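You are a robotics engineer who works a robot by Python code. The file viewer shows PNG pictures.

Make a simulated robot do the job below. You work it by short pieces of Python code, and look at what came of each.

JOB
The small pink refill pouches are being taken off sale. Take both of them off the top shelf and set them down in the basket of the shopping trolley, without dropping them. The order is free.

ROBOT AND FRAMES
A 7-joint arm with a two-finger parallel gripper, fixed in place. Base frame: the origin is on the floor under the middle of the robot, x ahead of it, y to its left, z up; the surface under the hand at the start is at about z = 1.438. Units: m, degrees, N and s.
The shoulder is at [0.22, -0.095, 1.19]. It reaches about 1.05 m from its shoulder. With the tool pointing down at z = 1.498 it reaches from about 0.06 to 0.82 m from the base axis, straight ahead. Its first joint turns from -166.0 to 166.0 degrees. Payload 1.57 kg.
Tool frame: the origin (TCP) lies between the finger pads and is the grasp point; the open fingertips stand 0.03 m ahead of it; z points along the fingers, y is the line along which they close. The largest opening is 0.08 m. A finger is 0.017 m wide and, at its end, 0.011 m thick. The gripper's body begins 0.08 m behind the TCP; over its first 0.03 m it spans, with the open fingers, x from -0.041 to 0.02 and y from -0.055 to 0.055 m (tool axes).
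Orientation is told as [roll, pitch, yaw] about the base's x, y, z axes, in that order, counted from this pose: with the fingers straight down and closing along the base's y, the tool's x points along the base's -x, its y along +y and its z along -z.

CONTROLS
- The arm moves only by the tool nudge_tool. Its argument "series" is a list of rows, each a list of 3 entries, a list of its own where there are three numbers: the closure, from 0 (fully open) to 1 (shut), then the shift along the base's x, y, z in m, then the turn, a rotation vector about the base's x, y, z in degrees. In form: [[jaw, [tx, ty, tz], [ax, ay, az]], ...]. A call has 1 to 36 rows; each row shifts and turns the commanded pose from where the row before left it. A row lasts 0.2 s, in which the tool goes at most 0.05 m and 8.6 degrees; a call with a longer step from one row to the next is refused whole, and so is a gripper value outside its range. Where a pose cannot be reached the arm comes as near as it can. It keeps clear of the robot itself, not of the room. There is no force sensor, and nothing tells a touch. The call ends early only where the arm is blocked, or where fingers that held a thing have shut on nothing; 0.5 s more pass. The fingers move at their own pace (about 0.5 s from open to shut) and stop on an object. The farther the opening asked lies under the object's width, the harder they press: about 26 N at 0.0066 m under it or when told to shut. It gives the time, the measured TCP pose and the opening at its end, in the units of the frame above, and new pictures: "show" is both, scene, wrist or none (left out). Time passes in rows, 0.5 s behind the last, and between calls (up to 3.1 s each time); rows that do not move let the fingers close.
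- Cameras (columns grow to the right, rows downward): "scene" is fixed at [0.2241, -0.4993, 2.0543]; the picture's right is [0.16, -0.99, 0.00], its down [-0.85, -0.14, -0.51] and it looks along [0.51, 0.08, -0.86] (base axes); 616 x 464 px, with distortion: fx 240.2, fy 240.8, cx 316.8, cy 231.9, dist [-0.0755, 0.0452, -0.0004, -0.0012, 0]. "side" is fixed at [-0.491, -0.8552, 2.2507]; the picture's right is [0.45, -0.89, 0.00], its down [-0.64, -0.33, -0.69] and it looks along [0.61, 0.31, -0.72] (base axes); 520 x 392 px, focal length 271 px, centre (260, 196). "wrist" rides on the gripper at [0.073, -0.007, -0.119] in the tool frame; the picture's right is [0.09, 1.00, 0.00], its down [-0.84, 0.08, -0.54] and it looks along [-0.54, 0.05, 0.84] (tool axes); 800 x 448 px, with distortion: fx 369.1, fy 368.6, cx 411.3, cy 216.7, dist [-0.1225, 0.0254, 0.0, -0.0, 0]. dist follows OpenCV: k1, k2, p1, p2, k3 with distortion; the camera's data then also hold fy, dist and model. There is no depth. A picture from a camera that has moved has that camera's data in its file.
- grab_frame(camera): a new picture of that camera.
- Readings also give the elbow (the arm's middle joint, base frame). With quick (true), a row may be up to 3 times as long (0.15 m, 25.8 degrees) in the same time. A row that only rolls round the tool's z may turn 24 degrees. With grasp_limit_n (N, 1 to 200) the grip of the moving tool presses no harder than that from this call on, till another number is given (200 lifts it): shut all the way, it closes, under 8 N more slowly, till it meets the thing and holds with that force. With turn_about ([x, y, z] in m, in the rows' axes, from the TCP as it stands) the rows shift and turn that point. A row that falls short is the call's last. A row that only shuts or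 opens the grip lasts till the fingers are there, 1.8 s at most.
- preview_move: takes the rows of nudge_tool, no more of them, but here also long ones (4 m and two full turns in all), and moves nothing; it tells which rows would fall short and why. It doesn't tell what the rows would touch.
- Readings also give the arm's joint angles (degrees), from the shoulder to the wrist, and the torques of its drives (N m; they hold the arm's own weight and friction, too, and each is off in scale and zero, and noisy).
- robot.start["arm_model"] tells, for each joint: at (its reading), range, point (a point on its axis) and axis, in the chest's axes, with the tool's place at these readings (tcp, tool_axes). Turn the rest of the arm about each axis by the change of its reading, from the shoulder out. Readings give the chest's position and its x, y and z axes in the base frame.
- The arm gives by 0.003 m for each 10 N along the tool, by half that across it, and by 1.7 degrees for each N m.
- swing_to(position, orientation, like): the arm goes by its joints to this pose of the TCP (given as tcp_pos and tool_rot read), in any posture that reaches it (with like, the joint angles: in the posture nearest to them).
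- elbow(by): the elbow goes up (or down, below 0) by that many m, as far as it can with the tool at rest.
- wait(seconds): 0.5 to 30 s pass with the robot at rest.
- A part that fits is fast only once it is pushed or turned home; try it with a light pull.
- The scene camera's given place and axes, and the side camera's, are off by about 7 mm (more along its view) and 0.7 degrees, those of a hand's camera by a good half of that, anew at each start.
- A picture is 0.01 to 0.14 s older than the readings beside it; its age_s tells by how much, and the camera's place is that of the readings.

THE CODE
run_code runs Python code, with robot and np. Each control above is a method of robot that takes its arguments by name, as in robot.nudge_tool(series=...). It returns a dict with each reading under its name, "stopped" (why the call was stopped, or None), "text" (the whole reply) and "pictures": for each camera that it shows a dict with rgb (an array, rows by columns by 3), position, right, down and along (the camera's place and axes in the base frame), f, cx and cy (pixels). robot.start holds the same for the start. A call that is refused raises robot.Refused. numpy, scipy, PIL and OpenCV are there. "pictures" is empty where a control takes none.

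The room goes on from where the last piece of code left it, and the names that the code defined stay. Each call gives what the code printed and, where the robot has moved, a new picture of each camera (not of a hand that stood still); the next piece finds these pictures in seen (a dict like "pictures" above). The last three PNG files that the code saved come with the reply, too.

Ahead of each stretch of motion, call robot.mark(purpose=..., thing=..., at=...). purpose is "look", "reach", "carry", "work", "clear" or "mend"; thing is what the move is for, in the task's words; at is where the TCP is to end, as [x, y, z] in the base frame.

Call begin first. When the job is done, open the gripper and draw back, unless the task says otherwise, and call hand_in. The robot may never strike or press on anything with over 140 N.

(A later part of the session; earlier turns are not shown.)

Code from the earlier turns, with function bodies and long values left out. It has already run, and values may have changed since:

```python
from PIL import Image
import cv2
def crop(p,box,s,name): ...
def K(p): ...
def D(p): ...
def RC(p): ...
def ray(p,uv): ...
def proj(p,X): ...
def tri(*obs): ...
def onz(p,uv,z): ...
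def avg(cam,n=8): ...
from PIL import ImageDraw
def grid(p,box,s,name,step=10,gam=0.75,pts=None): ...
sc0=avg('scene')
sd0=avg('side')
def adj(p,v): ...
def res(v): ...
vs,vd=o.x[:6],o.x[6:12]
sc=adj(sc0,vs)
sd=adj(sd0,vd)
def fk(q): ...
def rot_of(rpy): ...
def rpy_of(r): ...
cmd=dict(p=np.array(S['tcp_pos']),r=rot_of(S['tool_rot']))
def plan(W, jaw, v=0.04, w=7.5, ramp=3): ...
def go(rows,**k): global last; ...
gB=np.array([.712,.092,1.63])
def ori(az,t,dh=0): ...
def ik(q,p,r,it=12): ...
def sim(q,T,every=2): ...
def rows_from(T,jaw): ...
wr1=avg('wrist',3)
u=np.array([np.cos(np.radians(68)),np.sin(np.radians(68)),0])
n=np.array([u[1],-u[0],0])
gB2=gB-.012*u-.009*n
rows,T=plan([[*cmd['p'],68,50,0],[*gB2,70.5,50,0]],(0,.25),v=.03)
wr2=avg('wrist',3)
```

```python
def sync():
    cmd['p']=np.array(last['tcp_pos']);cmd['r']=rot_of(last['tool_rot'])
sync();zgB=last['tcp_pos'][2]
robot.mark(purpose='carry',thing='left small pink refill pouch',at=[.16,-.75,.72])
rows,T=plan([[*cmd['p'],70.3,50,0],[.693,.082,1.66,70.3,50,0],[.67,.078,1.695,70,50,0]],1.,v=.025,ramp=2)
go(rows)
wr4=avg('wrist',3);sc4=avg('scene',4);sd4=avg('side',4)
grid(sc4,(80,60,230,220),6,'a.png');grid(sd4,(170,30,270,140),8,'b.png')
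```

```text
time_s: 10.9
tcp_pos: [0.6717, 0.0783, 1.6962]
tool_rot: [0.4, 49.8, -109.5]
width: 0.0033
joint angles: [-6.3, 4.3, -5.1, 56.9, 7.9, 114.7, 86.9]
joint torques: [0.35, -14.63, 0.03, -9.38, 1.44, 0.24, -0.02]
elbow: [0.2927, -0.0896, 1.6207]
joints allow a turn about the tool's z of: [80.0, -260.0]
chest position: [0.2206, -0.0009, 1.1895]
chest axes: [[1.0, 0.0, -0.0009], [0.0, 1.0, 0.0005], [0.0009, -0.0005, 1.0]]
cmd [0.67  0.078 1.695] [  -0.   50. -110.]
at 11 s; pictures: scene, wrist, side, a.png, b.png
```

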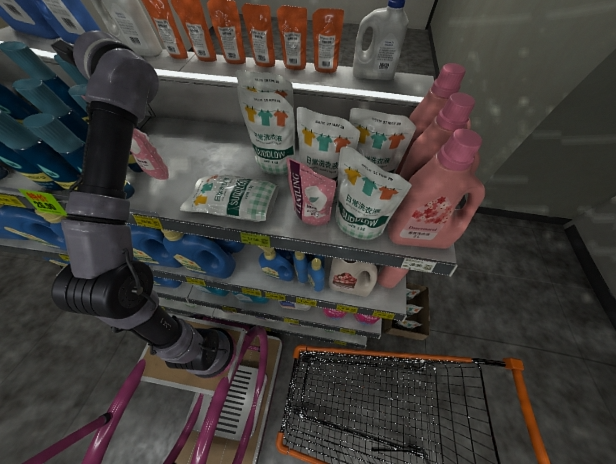

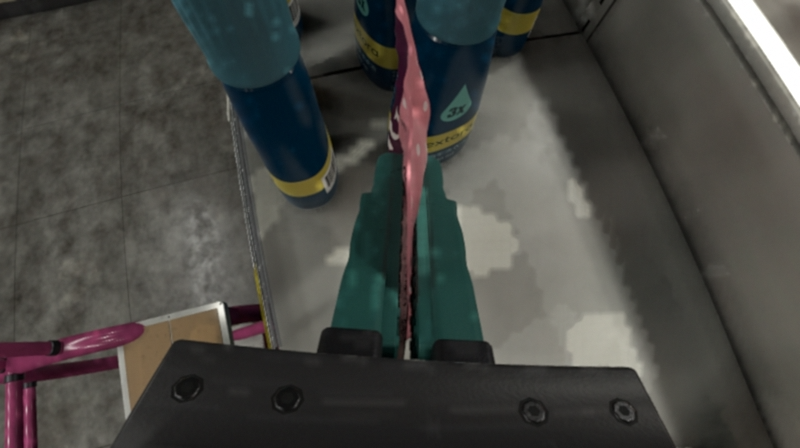

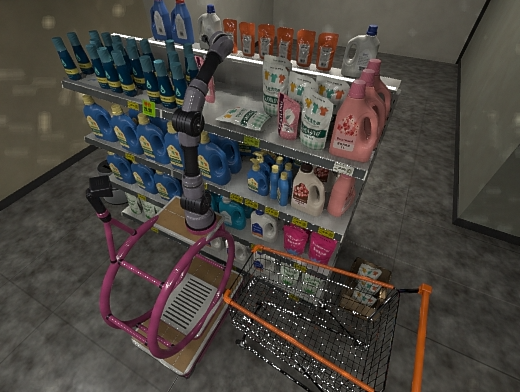

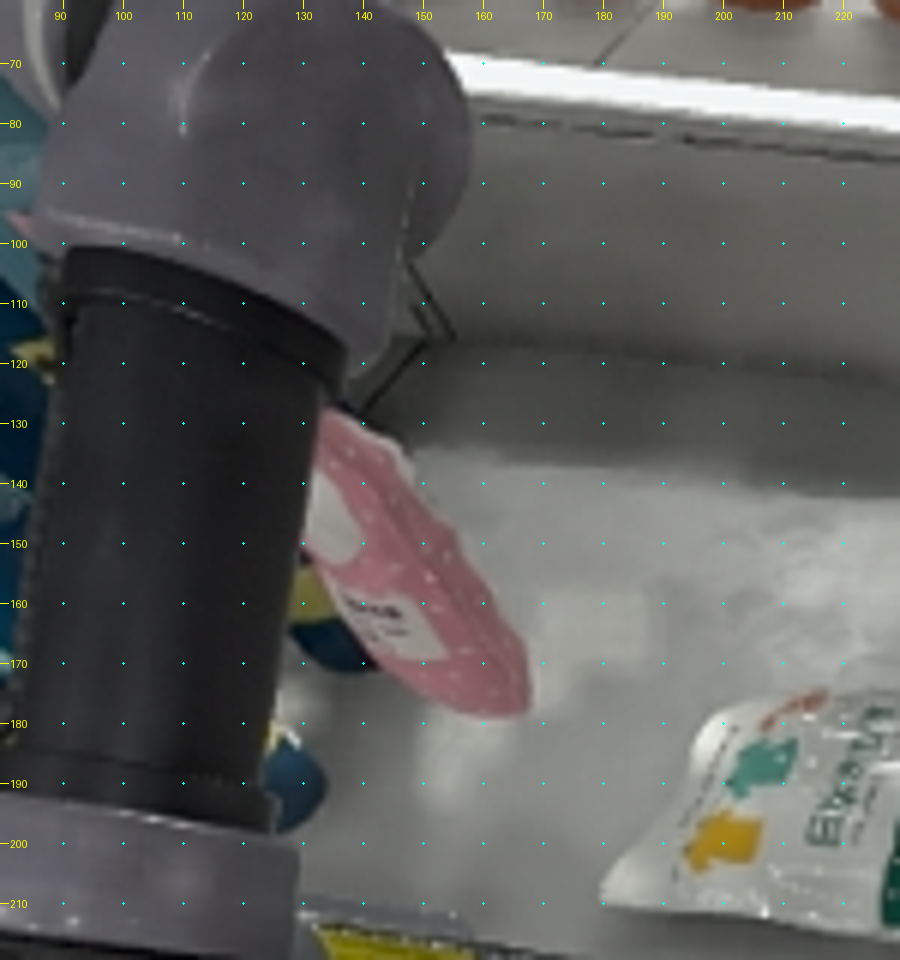

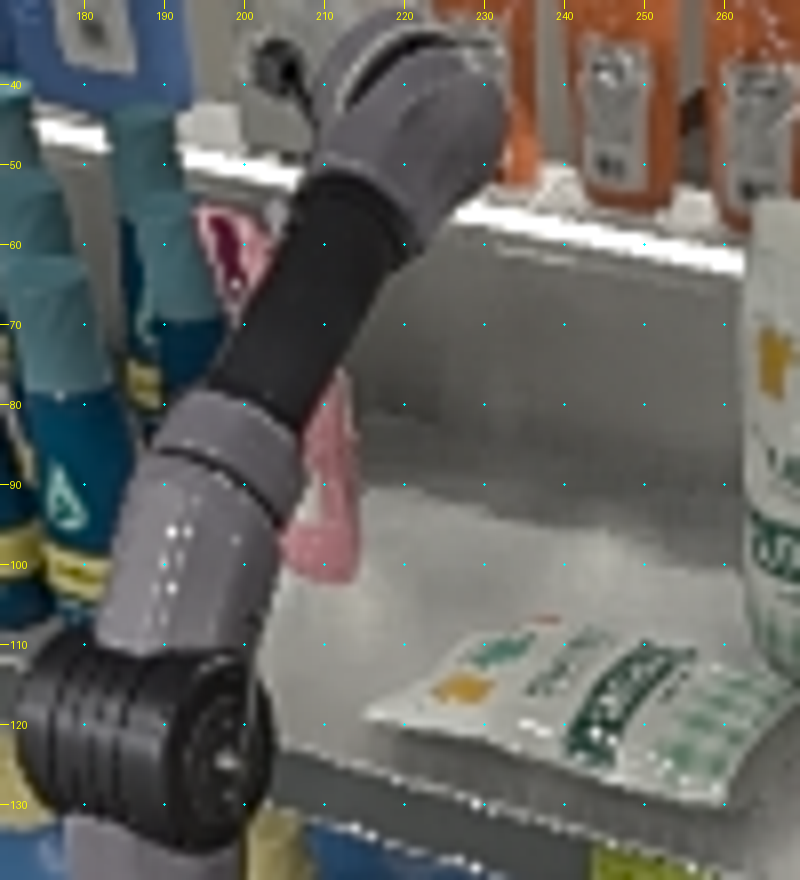

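```python
sync()
W3=[[*cmd['p'],70.3,50,0],[.52,.02,1.70,62,50,0],[.41,-.28,1.60,30,50,0],[.30,-.60,1.38,-28,50,0],[.11,-.82,1.13,-88,50,0]]
rows,T=plan(W3,1.,v=.043,w=7.5,ramp=4);print(len(rows));print(T[::2].round(3))
print(robot.preview_move(series=rows)['text'])
TT=np.vstack([T[1::2],T[-1:],[[.10,-.84,.9,-90,50,0],[.10,-.84,.62,-90,50,0]]]);print(robot.preview_move(series=rows_from(TT,1))['text'])
```

```text
35
[[  0.663   0.077   1.697  70.03   50.      0.   ]
 [  0.623   0.068   1.699  68.526  50.      0.   ]
 [  0.552   0.042   1.7    64.887  50.      0.   ]
 [  0.494  -0.015   1.695  57.968  50.      0.   ]
 [  0.464  -0.09    1.675  50.548  50.      0.   ]
 [  0.442  -0.166   1.647  43.045  50.      0.   ]
 [  0.422  -0.241   1.617  34.897  50.      0.   ]
 [  0.399  -0.314   1.584  25.256  50.      0.   ]
 [  0.377  -0.384   1.544  14.257  50.      0.   ]
 [  0.357  -0.451   1.499   2.389  50.      0.   ]
 [  0.336  -0.516   1.451 -10.088  50.      0.   ]
 [  0.311  -0.577   1.4   -22.971  50.      0.   ]
 [  0.28   -0.635   1.348 -36.003  50.      0.   ]
 [  0.243  -0.688   1.295 -49.002  50.      0.   ]
 [  0.202  -0.736   1.241 -61.978  50.      0.   ]
 [  0.157  -0.78    1.186 -74.964  50.      0.   ]
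 [  0.124  -0.809   1.147 -84.081  50.      0.   ]
 [  0.11   -0.82    1.13  -88.     50.      0.   ]]
every row is in reach
every row is in reach
at 11 s; pictures: scene, wrist, side
```

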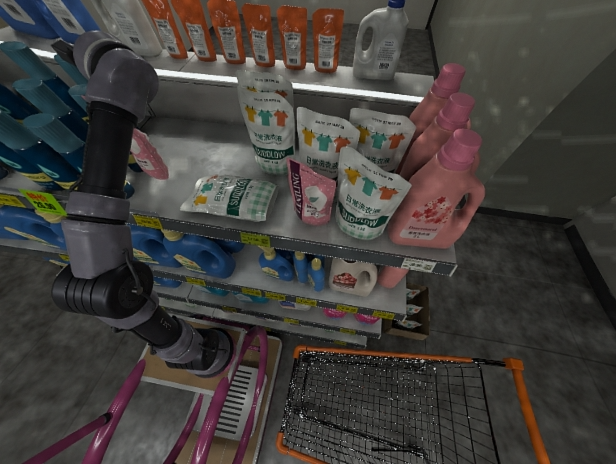

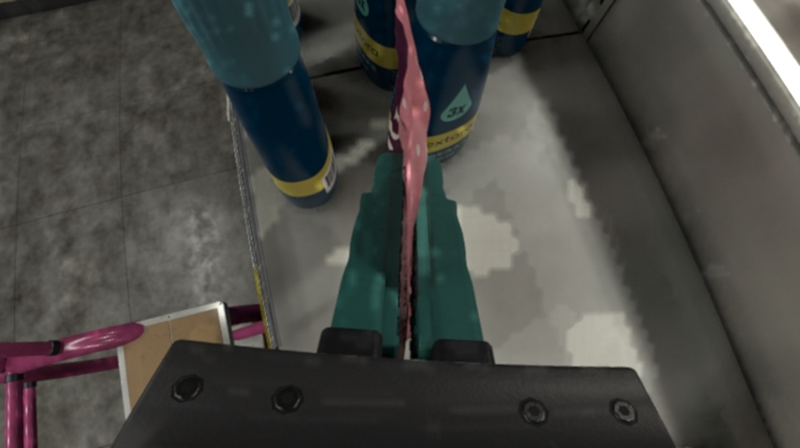

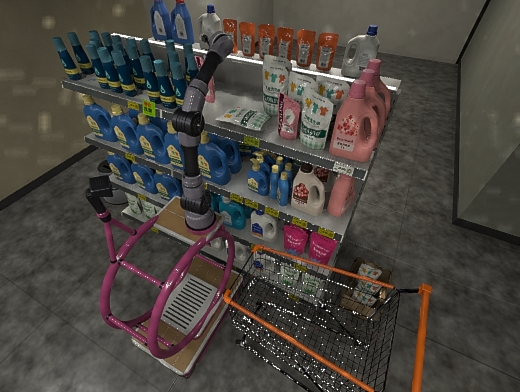

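```python
robot.mark(purpose='carry',thing='left small pink refill pouch',at=[.10,-.84,.70])
go(rows)
wr5=avg('wrist',4);sc5=avg('scene',4);sd5=avg('side',4)
grid(wr5,(0,0,800,448),2,'a.png',step=50);grid(sd5,(210,180,440,392),5.5,'b.png',step=20)
```

```text
time_s: 19.3
tcp_pos: [0.1107, -0.8226, 1.1304]
tool_rot: [0.0, 50.0, 91.9]
width: 0.0022
joint angles: [-53.6, -37.5, -146.8, 104.0, 39.5, -8.5, 123.2]
joint torques: [0.21, 28.64, 5.88, -9.33, 0.01, -0.72, 0.07]
elbow: [0.0654, -0.3434, 1.5152]
joints allow a turn about the tool's z of: [90.0, -300.0]
chest position: [0.2202, -0.0029, 1.1895]
chest axes: [[1.0, 0.0, -0.0005], [0.0, 1.0, 0.002], [0.0005, -0.002, 1.0]]
cmd [ 0.11 -0.82  1.13] [ 0. 50. 92.]
at 27 s; pictures: scene, wrist, side, a.png, b.png
```

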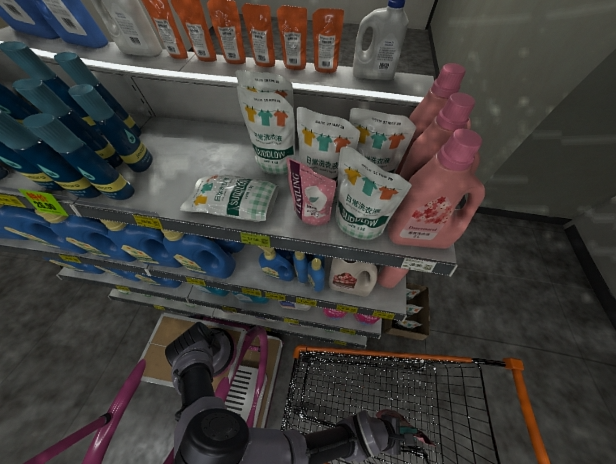

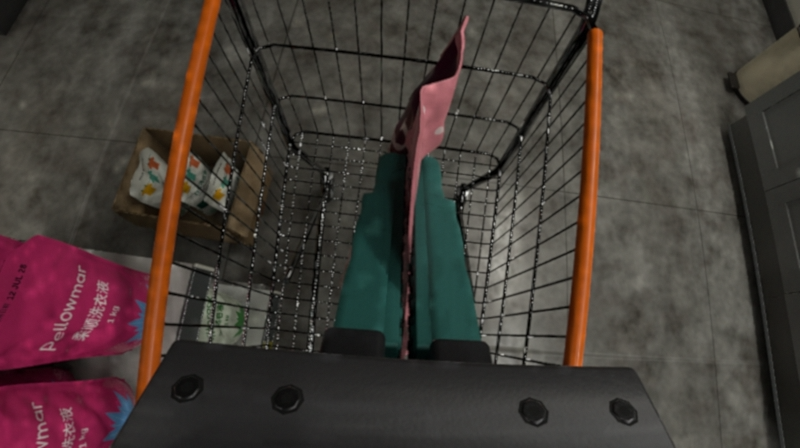

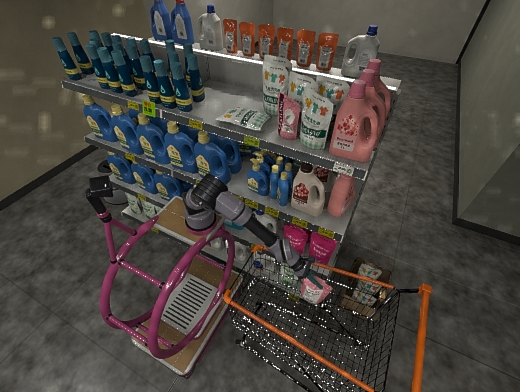

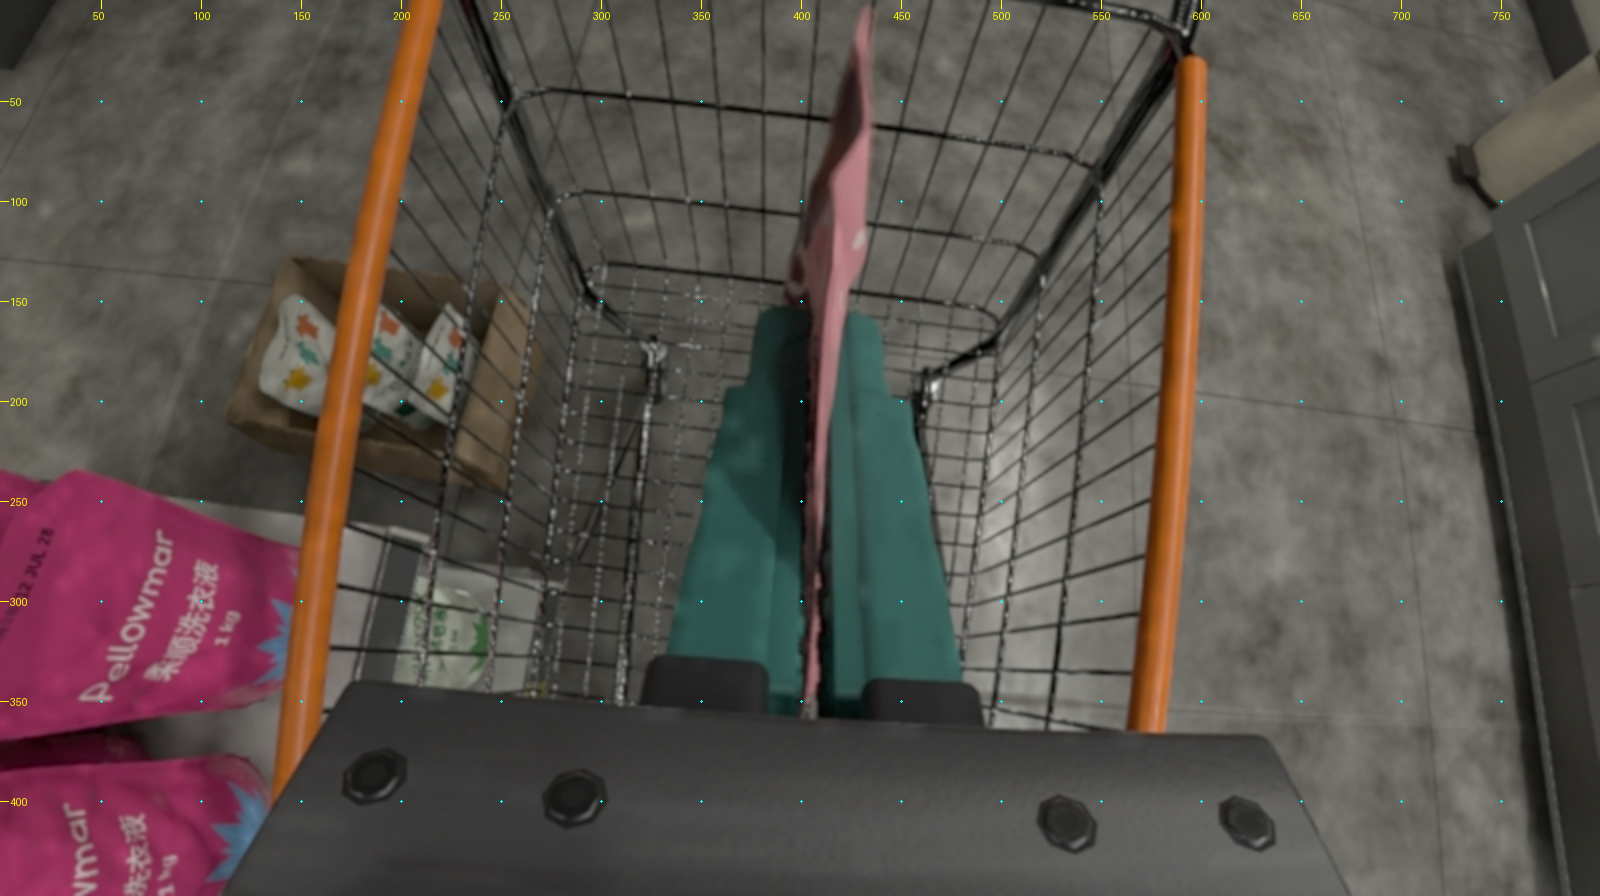

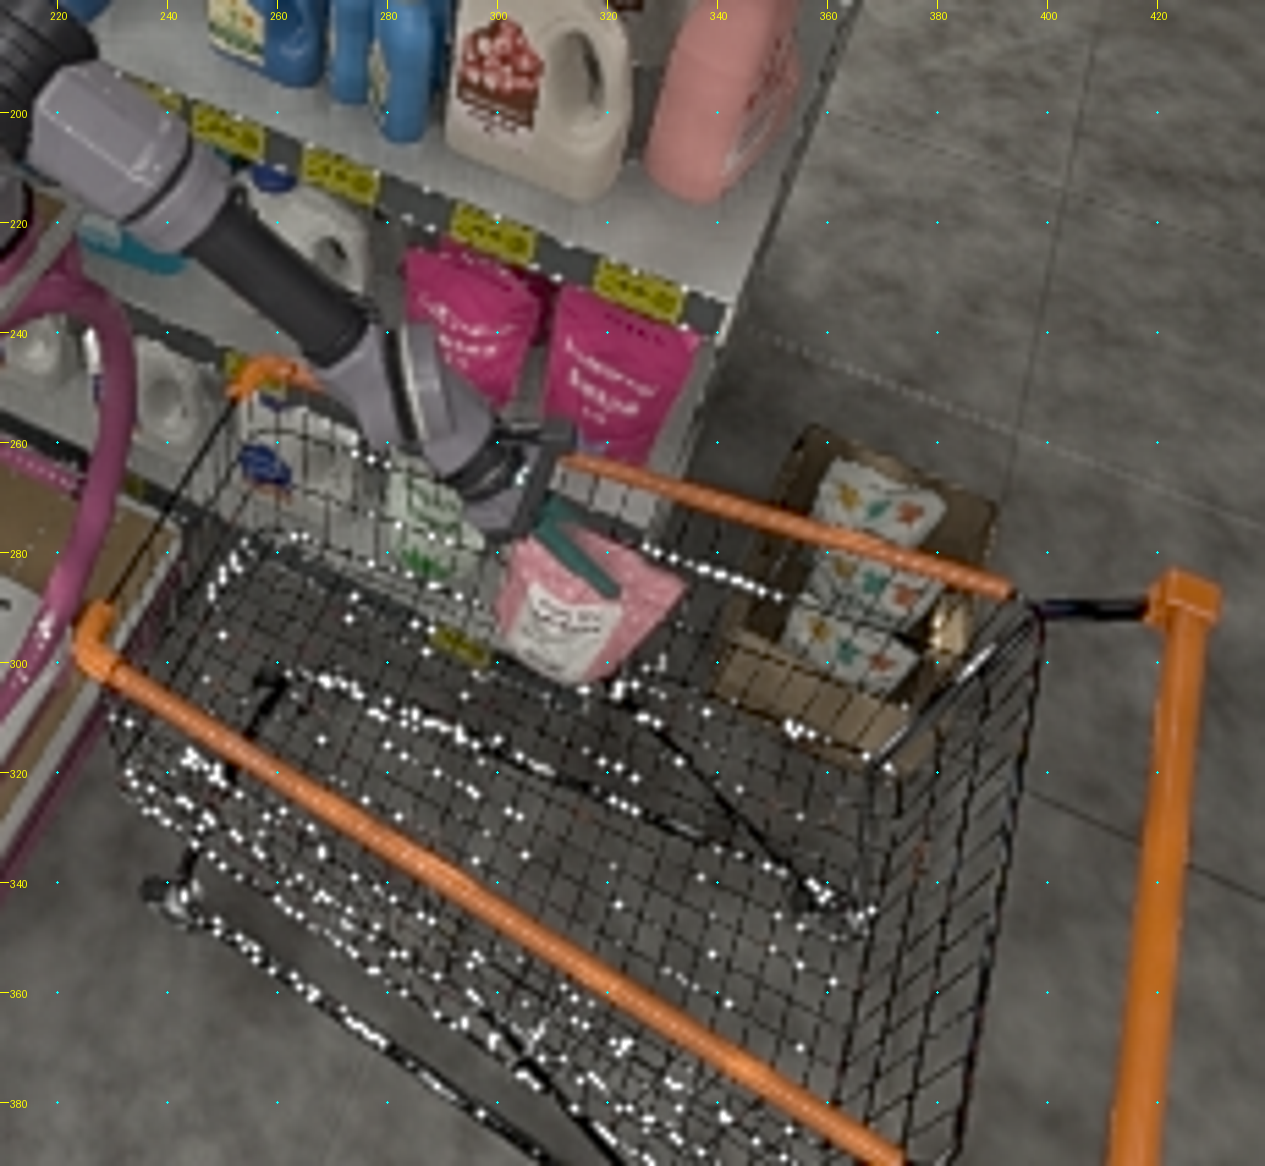

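```python
print('bend',tri((wr5,(294,147)),(sd,(367,319))),tri((wr5,(294,147)),(sd,(367,319)),(sc,(424,362))))
def line_tri(p1,a,b,p2,c,d):
    o,r1=ray(p1,a);_,r2=ray(p1,b);nn=np.cross(r1,r2);out=[]
    for uv in(c,d):
        o2,r=ray(p2,uv);out.append((o2+r*((o-o2)@nn)/(r@nn)).round(3))
    return out
print('h1',line_tri(wr5,(290,45),(520,75),sc,(462,380),(474,458)))
print('h2',line_tri(wr5,(300,96),(500,121),sc,(448,380),(457,460)))
print('h3',line_tri(wr5,(310,131.5),(480,152),sc,(436,380),(442,460)))
for z in(.45,.5,.55): print(z,[onz(sd,uv,z).round(3) for uv in[(258,278),(234,322),(367,319)]],[onz(wr5,uv,z).round(3) for uv in[(294,147),(497,171)]])
sync()
for y in(-.84,-.78,-.72):
    rows,T=plan([[*cmd['p'],-88,50,0],[.10,y,.90,-90,50,0],[.10,y,.62,-90,50,0]],1.,v=.03);print(y,T[:,2].round(2),robot.preview_move(series=rows)['text'])
sim(last['joint angles'],T,3)
grid(wr5,(230,90,560,360),4.5,'a.png',step=20,gam=.6)
grid(seen['side'],(280,250,350,320),12,'b.png',step=10,gam=.7)
grid(sd5,(280,250,350,320),12,'c.png',step=10,gam=.7)
```

```text
bend (array([ 0.3694, -1.1637,  0.47  ]), [0.0069, 0.0069]) (array([ 0.3797, -1.1642,  0.444 ]), [0.015, 0.0045, 0.0152])
h1 [array([ 0.298, -1.166,  0.818]), array([ 0.042, -1.175,  0.804])]
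h2 [array([ 0.295, -1.17 ,  0.68 ]), array([ 0.001, -1.173,  0.672])]
h3 [array([ 0.29 , -1.157,  0.574]), array([-0.024, -1.142,  0.598])]
0.45 [array([ 0.305, -0.414,  0.45 ]), array([-0.031, -0.416,  0.45 ]), array([ 0.372, -1.164,  0.45 ])] [array([ 0.383, -1.178,  0.45 ]), array([-0.119, -1.176,  0.45 ])]
0.5 [array([ 0.283, -0.426,  0.5  ]), array([-0.043, -0.429,  0.5  ]), array([ 0.348, -1.155,  0.5  ])] [array([ 0.366, -1.153,  0.5  ]), array([-0.105, -1.152,  0.5  ])]
0.55 [array([ 0.261, -0.438,  0.55 ]), array([-0.056, -0.441,  0.55 ]), array([ 0.324, -1.147,  0.55 ])] [array([ 0.35 , -1.128,  0.55 ]), array([-0.09 , -1.127,  0.55 ])]
-0.84 [1.12 1.11 1.09 1.06 1.03 1.   0.98 0.95 0.92 0.89 0.86 0.83 0.8  0.78 0.75 0.72 0.69 0.66 0.64 0.63 0.62] would fall short: row 16, 17, 18, 19, 20, 21 (row 16: joint 2, 3 at its end (1 is at the shoulder); short by 0.027 m and 0.0 degrees; another posture of the arm reaches the last pose)
-0.78 [1.12 1.11 1.09 1.06 1.03 1.01 0.98 0.95 0.92 0.89 0.86 0.83 0.81 0.78 0.75 0.72 0.69 0.66 0.64 0.63 0.62] would fall short: row 16, 17, 18, 19, 20, 21 (row 16: joint 2, 3 at its end (1 is at the shoulder); short by 0.014 m and 0.0 degrees; another posture of the arm reaches the last pose)
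-0.72 [1.12 1.11 1.09 1.07 1.04 1.02 0.99 0.96 0.93 0.9  0.87 0.84 0.81 0.78 0.75 0.72 0.69 0.66 0.64 0.63 0.62] would fall short: row 16, 17, 18, 19, 20, 21 (row 16: joint 2, 3 at its end (1 is at the shoulder); short by 0.008 m and 0.0 degrees; another posture of the arm reaches the last pose)
0 [ 0.11  -0.818  1.124] [-88.  50.   0.] [ -53.  -38. -146.  104.   39.  -10.  124.] 0.0001 el [ 0.06 -0.35  1.51] wr [ 0.1  -0.65  1.27]
3 [ 0.106 -0.781  1.069] [-89.  50.   0.] [ -45.  -44. -137.  112.   35.  -22.  128.] 0.0 el [ 0.01 -0.34  1.48] wr [ 0.1  -0.61  1.21]
6 [ 0.102 -0.74   0.99 ] [-90.  50.   0.] [ -40.  -54. -134.  119.   29.  -36.  133.] 0.0 el [-0.05 -0.35  1.42] wr [ 0.1  -0.57  1.13]
9 [ 0.1   -0.72   0.903] [-90.  50.   0.] [ -39.  -66. -136.  119.   23.  -46.  136.] 0.0 el [-0.08 -0.37  1.34] wr [ 0.1  -0.55  1.05]
12 [ 0.1   -0.72   0.814] [-90.  50.   0.] [ -40.  -78. -138.  113.   17.  -50.  136.] 0.0 el [-0.1  -0.39  1.25] wr [ 0.1  -0.55  0.96]
15 [ 0.1   -0.72   0.724] [-90.  50.   0.] [ -44.  -84. -146.  105.    8.  -51.  145.] 0.0252 el [-0.08 -0.42  1.2 ] wr [ 0.09 -0.55  0.88]
18 [ 0.1   -0.72   0.642] [-90.  50.   0.] [ -49.  -84. -147.   97.    2.  -53.  153.] 0.1509 el [-0.05 -0.44  1.2 ] wr [ 0.09 -0.6   0.88]
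20 [ 0.1  -0.72  0.62] [-90.  50.   0.] [ -50.  -84. -147.   95.    1.  -54.  155.] 0.1874 el [-0.05 -0.44  1.2 ] wr [ 0.09 -0.61  0.88]
at 33 s; pictures: scene, wrist, side, a.png, b.png, c.png
```

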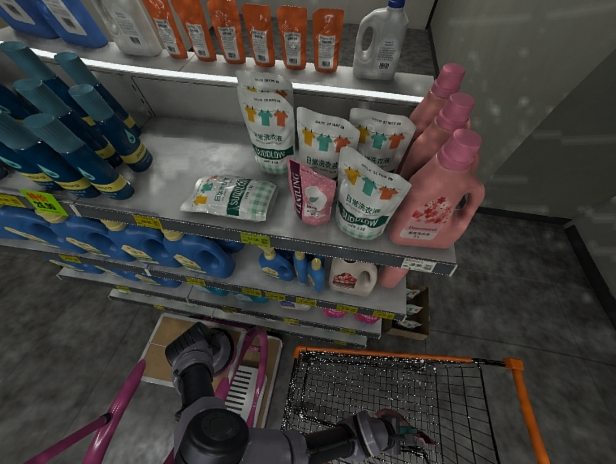

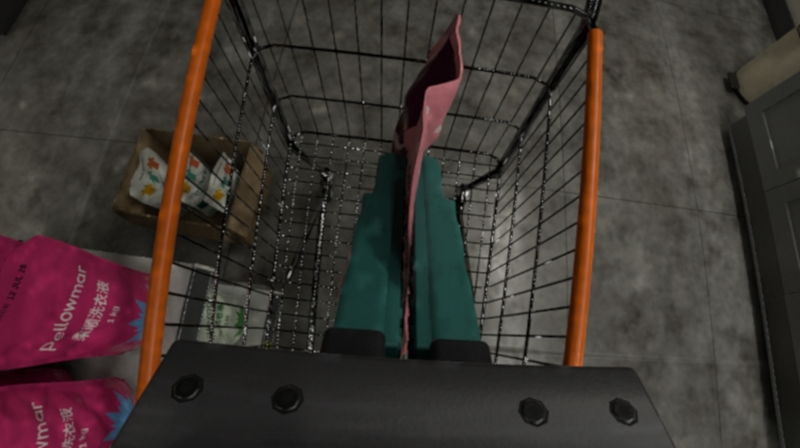

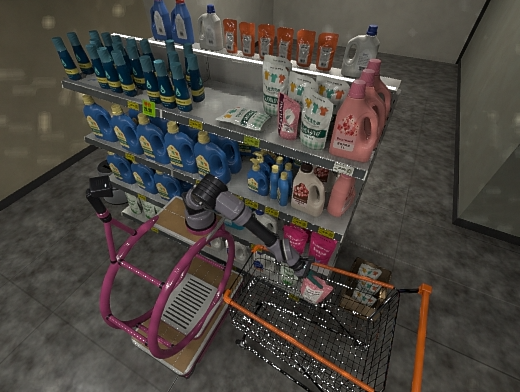

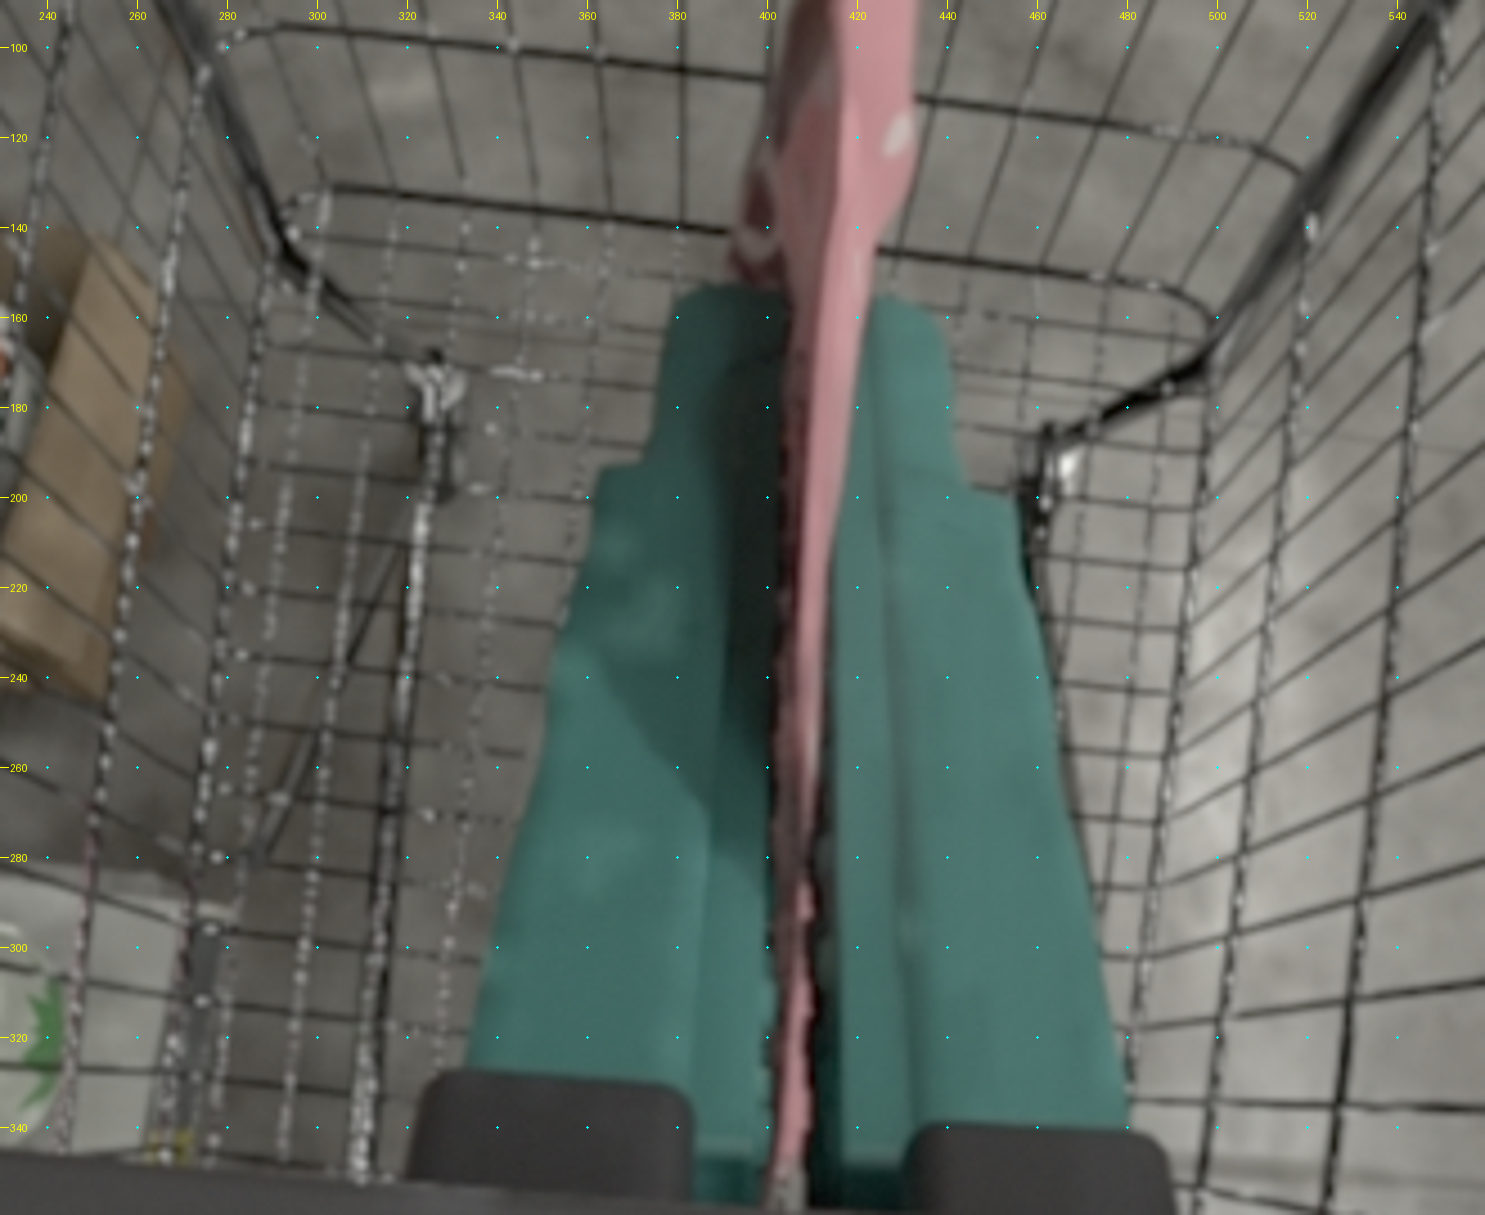

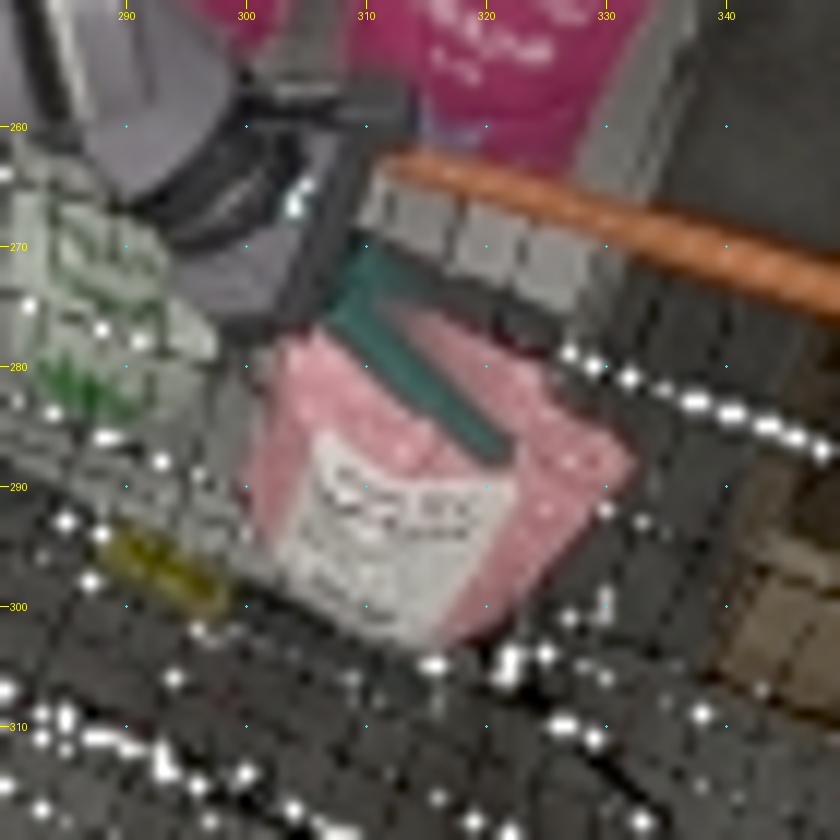

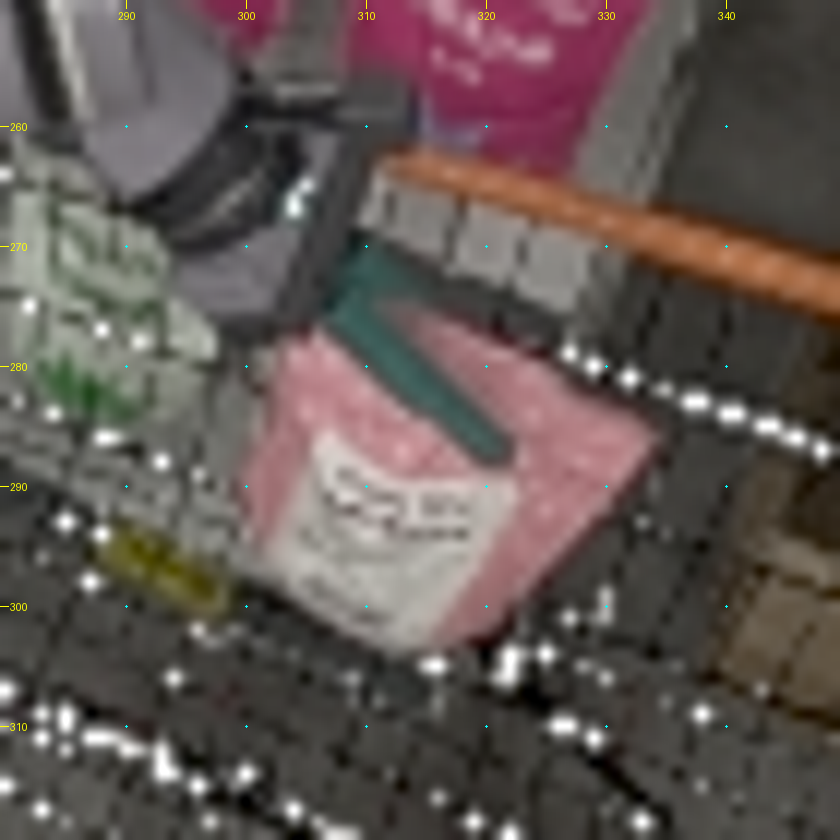

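```python
from scipy import ndimage as ni
def ridge(p,s=1.0):
    g=np.array(p['rgb'],float).mean(2);m=ni.median_filter(g,7);return np.clip(np.abs(g-m)/(m+10),0,.35)
def warp(p,img,z,sl=0,xs=np.arange(-.12,.40,.002),ys=np.arange(-1.2,-.38,.002)):
    X,Y=np.meshgrid(xs,ys,indexing='ij');Z=z+sl*(Y+.8)
    uv=proj(p,np.c_[X.ravel(),Y.ravel(),Z.ravel()]).reshape(*X.shape,2).astype(np.float32)
    return cv2.remap(img.astype(np.float32),uv[...,0],uv[...,1],cv2.INTER_CUBIC)
E=[(288,165),(281,210),(276,255),(271,300),(266,340),(497,190),(492,230),(487,270),(480,340),(310,131.5),(380,140),(480,152)]
box=(220,240,410,392);s=8
g=np.array(sd0['rgb'],float).mean(2);g=np.clip(g/90,0,1)*255
im=Image.fromarray(g.astype(np.uint8)).crop(box).resize(((box[2]-box[0])*s,(box[3]-box[1])*s),Image.BICUBIC).convert('RGB');d=ImageDraw.Draw(im)
for z,c in((.45,'red'),(.5,'lime'),(.55,'cyan'),(.6,'yellow')):
    for uu,vv in proj(sd,[onz(wr5,e,z) for e in E]):
        X=(uu-box[0]+.5)*s;Y=(vv-box[1]+.5)*s;d.ellipse([X-3,Y-3,X+3,Y+3],fill=c)
im.save('a.png')
print('rim L',line_tri(wr5,(210,10),(150,350),sd,(300,258.5),(380,283)))
print('rim R',line_tri(wr5,(595,40),(573,360),sd,(300,345.5),(360,383)))
print('rim L sc',line_tri(wr5,(210,10),(150,350),sc,(380,353.5),(460,359)))
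rw,rs,rd=ridge(wr5),ridge(sc0),ridge(sd0)
ys=np.arange(-1.1,-.74,.002);xs=np.arange(.23,.31,.004)
for z in np.arange(.44,.60,.02):
    out=[]
    for p,r_,xx in((wr5,rw,xs),(sc,rs,np.arange(.08,.26,.004)),(sd,rd,np.arange(.15,.3,.004))):
        pr=warp(p,r_,z,0,xx,ys).mean(0);pr=(pr-pr.mean())*np.hanning(len(pr));per=np.arange(.02,.045,.00005)
        A=np.array([np.sum(pr*np.exp(2j*np.pi*(ys+.92)/q)) for q in per]);i=np.abs(A).argmax();out.append((round(per[i],5),round(np.angle(A[i])/2/np.pi*per[i],4),round(abs(A[i]),2)))
    print(round(z,2),out)
```

```text
rim L [array([-1.182, -1.   ,  3.4  ]), array([-1.104, -0.672,  3.206])]
rim R [array([-0.093, -0.843,  0.883]), array([-0.117, -1.115,  0.904])]
rim L sc [array([ 0.341, -0.774,  0.898]), array([ 0.37 , -1.113,  0.922])]
0.44 [(np.float64(0.03445), np.float64(-0.0036), np.float64(1.73)), (np.float64(0.03295), np.float64(-0.0003), np.float64(2.77)), (np.float64(0.03285), np.float64(0.0065), np.float64(1.53))]
0.46 [(np.float64(0.0337), np.float64(-0.0003), np.float64(1.69)), (np.float64(0.0325), np.float64(0.0049), np.float64(2.79)), (np.float64(0.03245), np.float64(0.0074), np.float64(1.48))]
0.48 [(np.float64(0.0329), np.float64(0.0032), np.float64(1.65)), (np.float64(0.0321), np.float64(0.0101), np.float64(2.81)), (np.float64(0.0322), np.float64(0.0083), np.float64(1.45))]
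0.5 [(np.float64(0.032), np.float64(0.0067), np.float64(1.62)), (np.float64(0.03165), np.float64(0.0152), np.float64(2.83)), (np.float64(0.03185), np.float64(0.0092), np.float64(1.37))]
0.52 [(np.float64(0.03115), np.float64(0.0102), np.float64(1.65)), (np.float64(0.03125), np.float64(-0.0109), np.float64(2.86)), (np.float64(0.03145), np.float64(0.0096), np.float64(1.4))]
0.54 [(np.float64(0.0303), np.float64(0.0137), np.float64(1.65)), (np.float64(0.03085), np.float64(-0.0053), np.float64(2.86)), (np.float64(0.03105), np.float64(0.0103), np.float64(1.37))]
0.56 [(np.float64(0.0294), np.float64(-0.0122), np.float64(1.68)), (np.float64(0.03045), np.float64(0.0002), np.float64(2.86)), (np.float64(0.03065), np.float64(0.0108), np.float64(1.18))]
0.58 [(np.float64(0.0285), np.float64(-0.0075), np.float64(1.84)), (np.float64(0.03), np.float64(0.0058), np.float64(2.86)), (np.float64(0.0303), np.float64(0.0113), np.float64(1.13))]
at 33 s; pictures: a.png
```

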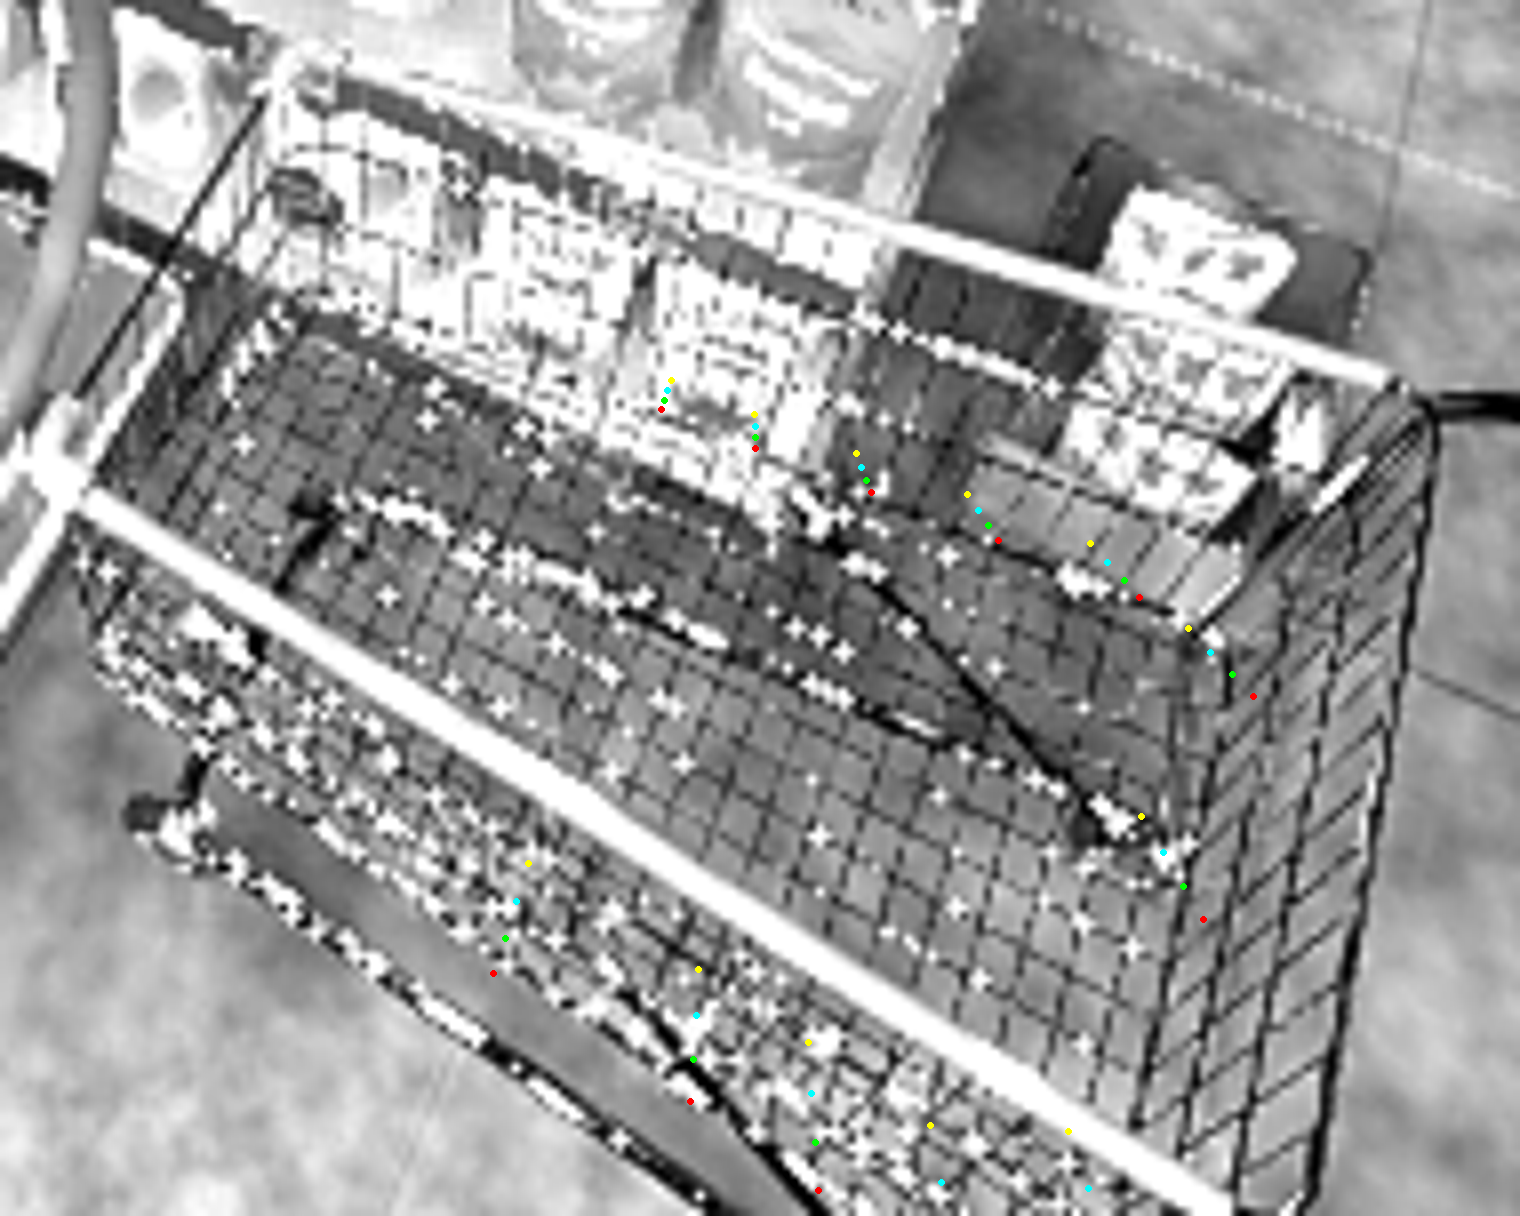

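```python
sync()
def chain(Ws,jaw,**k):
    return np.vstack([plan(W,jaw,**k)[1] for W in Ws])
cands={}
for name,apex in(('a',[.18,-.60,1.31,-90,50,0]),('b',[.28,-.56,1.33,-75,50,0]),('c',[.20,-.53,1.38,-90,50,0])):
    TT=chain([[[*cmd['p'],-88,50,0],apex],[apex,[.12,-.80,1.08,-90,50,0],[.10,-.84,.725,-90,50,0]]],1.,v=.043,ramp=2)
    cands[name]=TT;print(name,len(TT));sim(last['joint angles'],TT[:16],2)
    if len(TT)<=36:
        tx=robot.preview_move(series=rows_from(TT,1))['text'];print(tx)
        if tx.startswith('every'):break
```

```text
a 27
0 [ 0.114 -0.812  1.139] [-88.  50.   0.] [ -54.  -36. -147.  105.   40.   -8.  124.] 0.0002 el [ 0.07 -0.34  1.52] wr [ 0.11 -0.64  1.28]
2 [ 0.131 -0.759  1.182] [-89.  50.   0.] [ -50.  -27. -143.  114.   41.   -8.  126.] 0.0 el [ 0.09 -0.28  1.56] wr [ 0.13 -0.59  1.33]
4 [ 0.15  -0.695  1.233] [-89.  50.   0.] [ -43.  -14. -137.  122.   42.   -3.  128.] 0.0001 el [ 0.14 -0.21  1.6 ] wr [ 0.15 -0.52  1.38]
6 [ 0.17  -0.632  1.284] [-90.  50.   0.] [ -13.    2. -112.  127.   64.   11.  106.] 0.0001 el [ 0.23 -0.13  1.63] wr [ 0.17 -0.46  1.43]
8 [ 0.18 -0.6   1.31] [-90.  50.   0.] [ -14.   16. -121.  129.   67.   27.  100.] 0.0 el [ 0.33 -0.11  1.61] wr [ 0.18 -0.43  1.45]
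10 [ 0.17  -0.633  1.286] [-90.  50.   0.] [  -6.    3. -106.  127.   65.   12.  105.] 0.0001 el [ 0.24 -0.13  1.62] wr [ 0.17 -0.46  1.43]
12 [ 0.152 -0.697  1.233] [-90.  50.   0.] [ -46.  -14. -140.  121.   43.   -3.  128.] 0.0002 el [ 0.14 -0.21  1.6 ] wr [ 0.15 -0.52  1.38]
14 [ 0.136 -0.753  1.173] [-90.  50.   0.] [ -50.  -27. -143.  115.   42.  -11.  128.] 0.0 el [ 0.09 -0.28  1.56] wr [ 0.14 -0.58  1.32]
15 [ 0.128 -0.776  1.138] [-90.  50.   0.] [ -51.  -33. -142.  112.   41.  -15.  128.] 0.0 el [ 0.07 -0.32  1.54] wr [ 0.13 -0.6   1.28]
every row is in reach
at 37 s; pictures: scene, wrist, side
```

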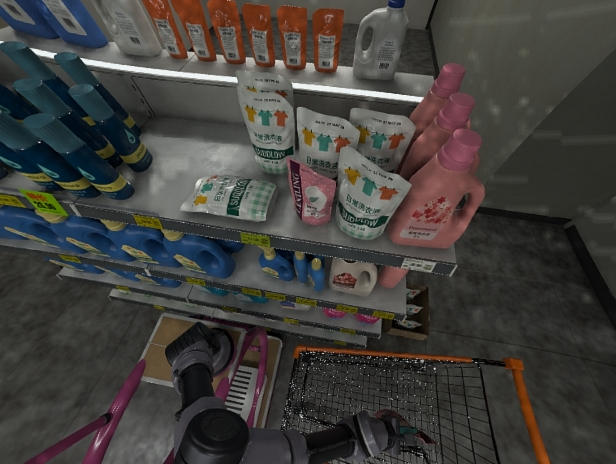

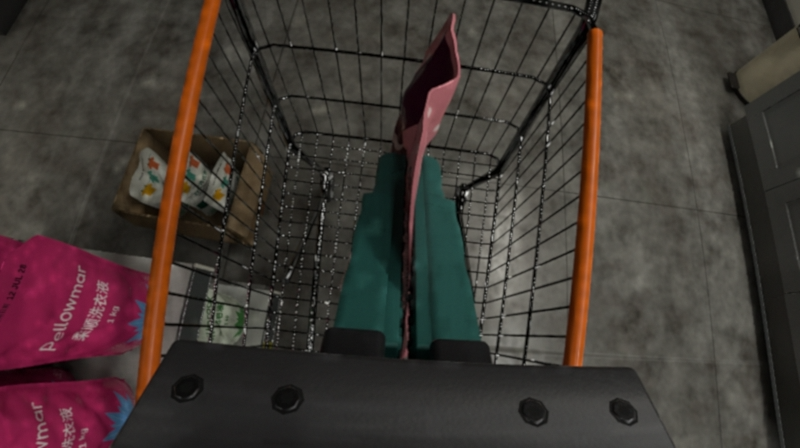

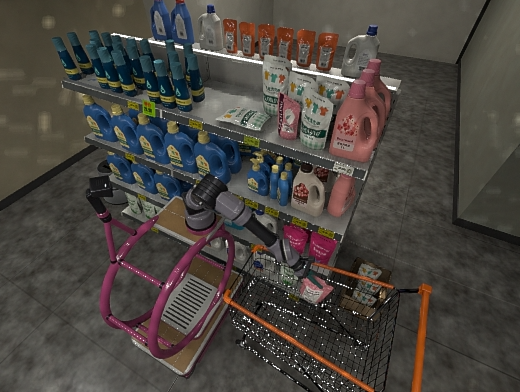

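```python
robot.mark(purpose='carry',thing='left small pink refill pouch',at=[.10,-.84,.70])
go(rows_from(cands['a'],1),show='both')
wr6=last['pictures']['wrist'];sc6=last['pictures']['scene']
```

```text
time_s: 44.4
tcp_pos: [0.0995, -0.8368, 0.7462]
tool_rot: [0.1, 50.1, 89.9]
width: 0.0021
joint angles: [-54.3, -83.7, -146.5, 87.3, 11.2, -35.6, 142.9]
joint torques: [-0.21, 34.1, 8.76, -3.74, -0.45, -0.87, 0.04]
elbow: [-0.0127, -0.4621, 1.2017]
out of reach, approached as far as the arm can: row 26 (row 26: joint 2, 3 at its end (1 is at the shoulder); short by 0.008 m and 0.0 degrees)
joints allow a turn about the tool's z of: [30.0, -310.0]
chest position: [0.2201, -0.0031, 1.1895]
chest axes: [[1.0, -0.0002, -0.0004], [0.0002, 1.0, 0.0022], [0.0004, -0.0022, 1.0]]
cmd [ 0.1   -0.84   0.725] [-0. 50. 90.]
at 45 s; pictures: scene, wrist, side
```

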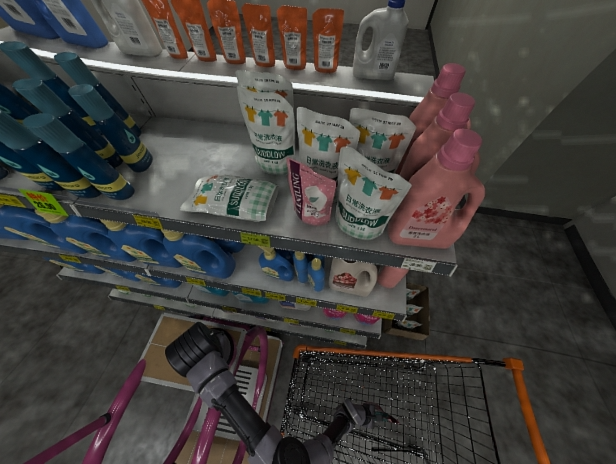

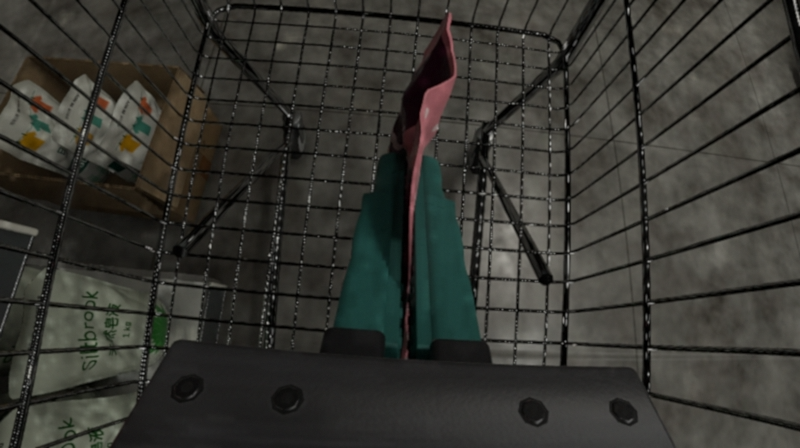

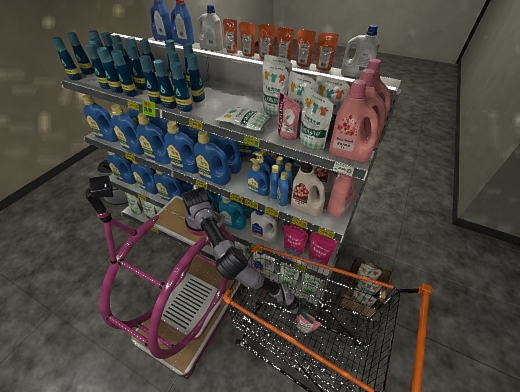

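```python
sd6=adj(seen['side'],vd);wr6b=seen['wrist']
rw6=ridge(wr6)+ridge(wr6b)
ys=np.arange(-1.1,-.76,.001)
for z in np.arange(.47,.56,.01):
    out=[]
    for p,r_,xx in((wr5,rw,np.arange(.23,.31,.004)),(wr6,rw6,np.arange(.23,.31,.004)),(wr5,rw,np.arange(-.065,-.04,.002)),(wr6,rw6,np.arange(-.065,-.04,.002))):
        pr=warp(p,r_,z,0,xx,ys).mean(0);pr=(pr-pr.mean())*np.hanning(len(pr));per=np.arange(.02,.045,.00005)
        A=np.array([np.sum(pr*np.exp(2j*np.pi*(ys+.92)/q)) for q in per]);i=np.abs(A).argmax();out+=[per[i],np.angle(A[i])/2/np.pi*per[i]]
    print(round(z,2),np.round(out,4))
print('strut',tri((wr5,(277,287)),(wr6,(176,254))))
print('h3',line_tri(wr5,(310,131.5),(480,152),wr6,(260,5),(520,33)))
print('edgeR',line_tri(wr5,(497,190),(480,340),wr6,(567,150),(565,350)))
print('edgeL',line_tri(wr5,(288,165),(266,340),wr6,(191,100),(147,340)))
tp=np.array(last['tcp_pos'])
pts=[tp+[0,-.023,-.019]]+[tp+[dx,dy,-.188] for dx,dy in((0,.043),(-.025,-.016),(0,-.075))]
grid(sd6,(275,285,345,355),12,'a.png',gam=.6,pts=proj(sd6,pts))
grid(wr6,(0,0,800,448),2,'b.png',step=50,gam=.6)
```

```text
0.47 [ 0.0333  0.0017  0.034  -0.003   0.0335  0.0031  0.034  -0.0016]
0.48 [0.0329 0.0032 0.0331 0.0001 0.0327 0.0041 0.0331 0.0015]
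0.49 [0.0324 0.0051 0.0323 0.0031 0.0322 0.0058 0.0323 0.0048]
0.5 [0.032  0.0067 0.0316 0.0063 0.0318 0.0077 0.0315 0.0079]
0.51 [0.0317 0.0088 0.0308 0.0096 0.0313 0.0095 0.0306 0.011 ]
0.52 [0.0312 0.0102 0.0299 0.0127 0.0308 0.0109 0.0298 0.0147]
0.53 [ 0.0308  0.0123  0.0291 -0.0131  0.0305  0.0128  0.0289 -0.0113]
0.54 [ 0.0303  0.0137  0.0283 -0.0091  0.0301  0.0148  0.0281 -0.0077]
0.55 [ 0.0299 -0.0141  0.0274 -0.005   0.0295 -0.0132  0.0273 -0.0033]
0.56 [ 0.0294 -0.0122  0.0266 -0.0012  0.0291 -0.0111  0.0264  0.0001]
strut (array([ 0.3443, -0.8451,  0.4843]), [0.0075, 0.0075])
h3 [array([ 0.311, -1.197,  0.499]), array([-0.055, -1.204,  0.484])]
edgeR [array([-0.099, -1.011,  0.499]), array([-0.081, -0.778,  0.5  ])]
edgeL [array([ 0.369, -1.043,  0.492]), array([ 0.348, -0.76 ,  0.495])]
at 45 s; pictures: a.png, b.png
```

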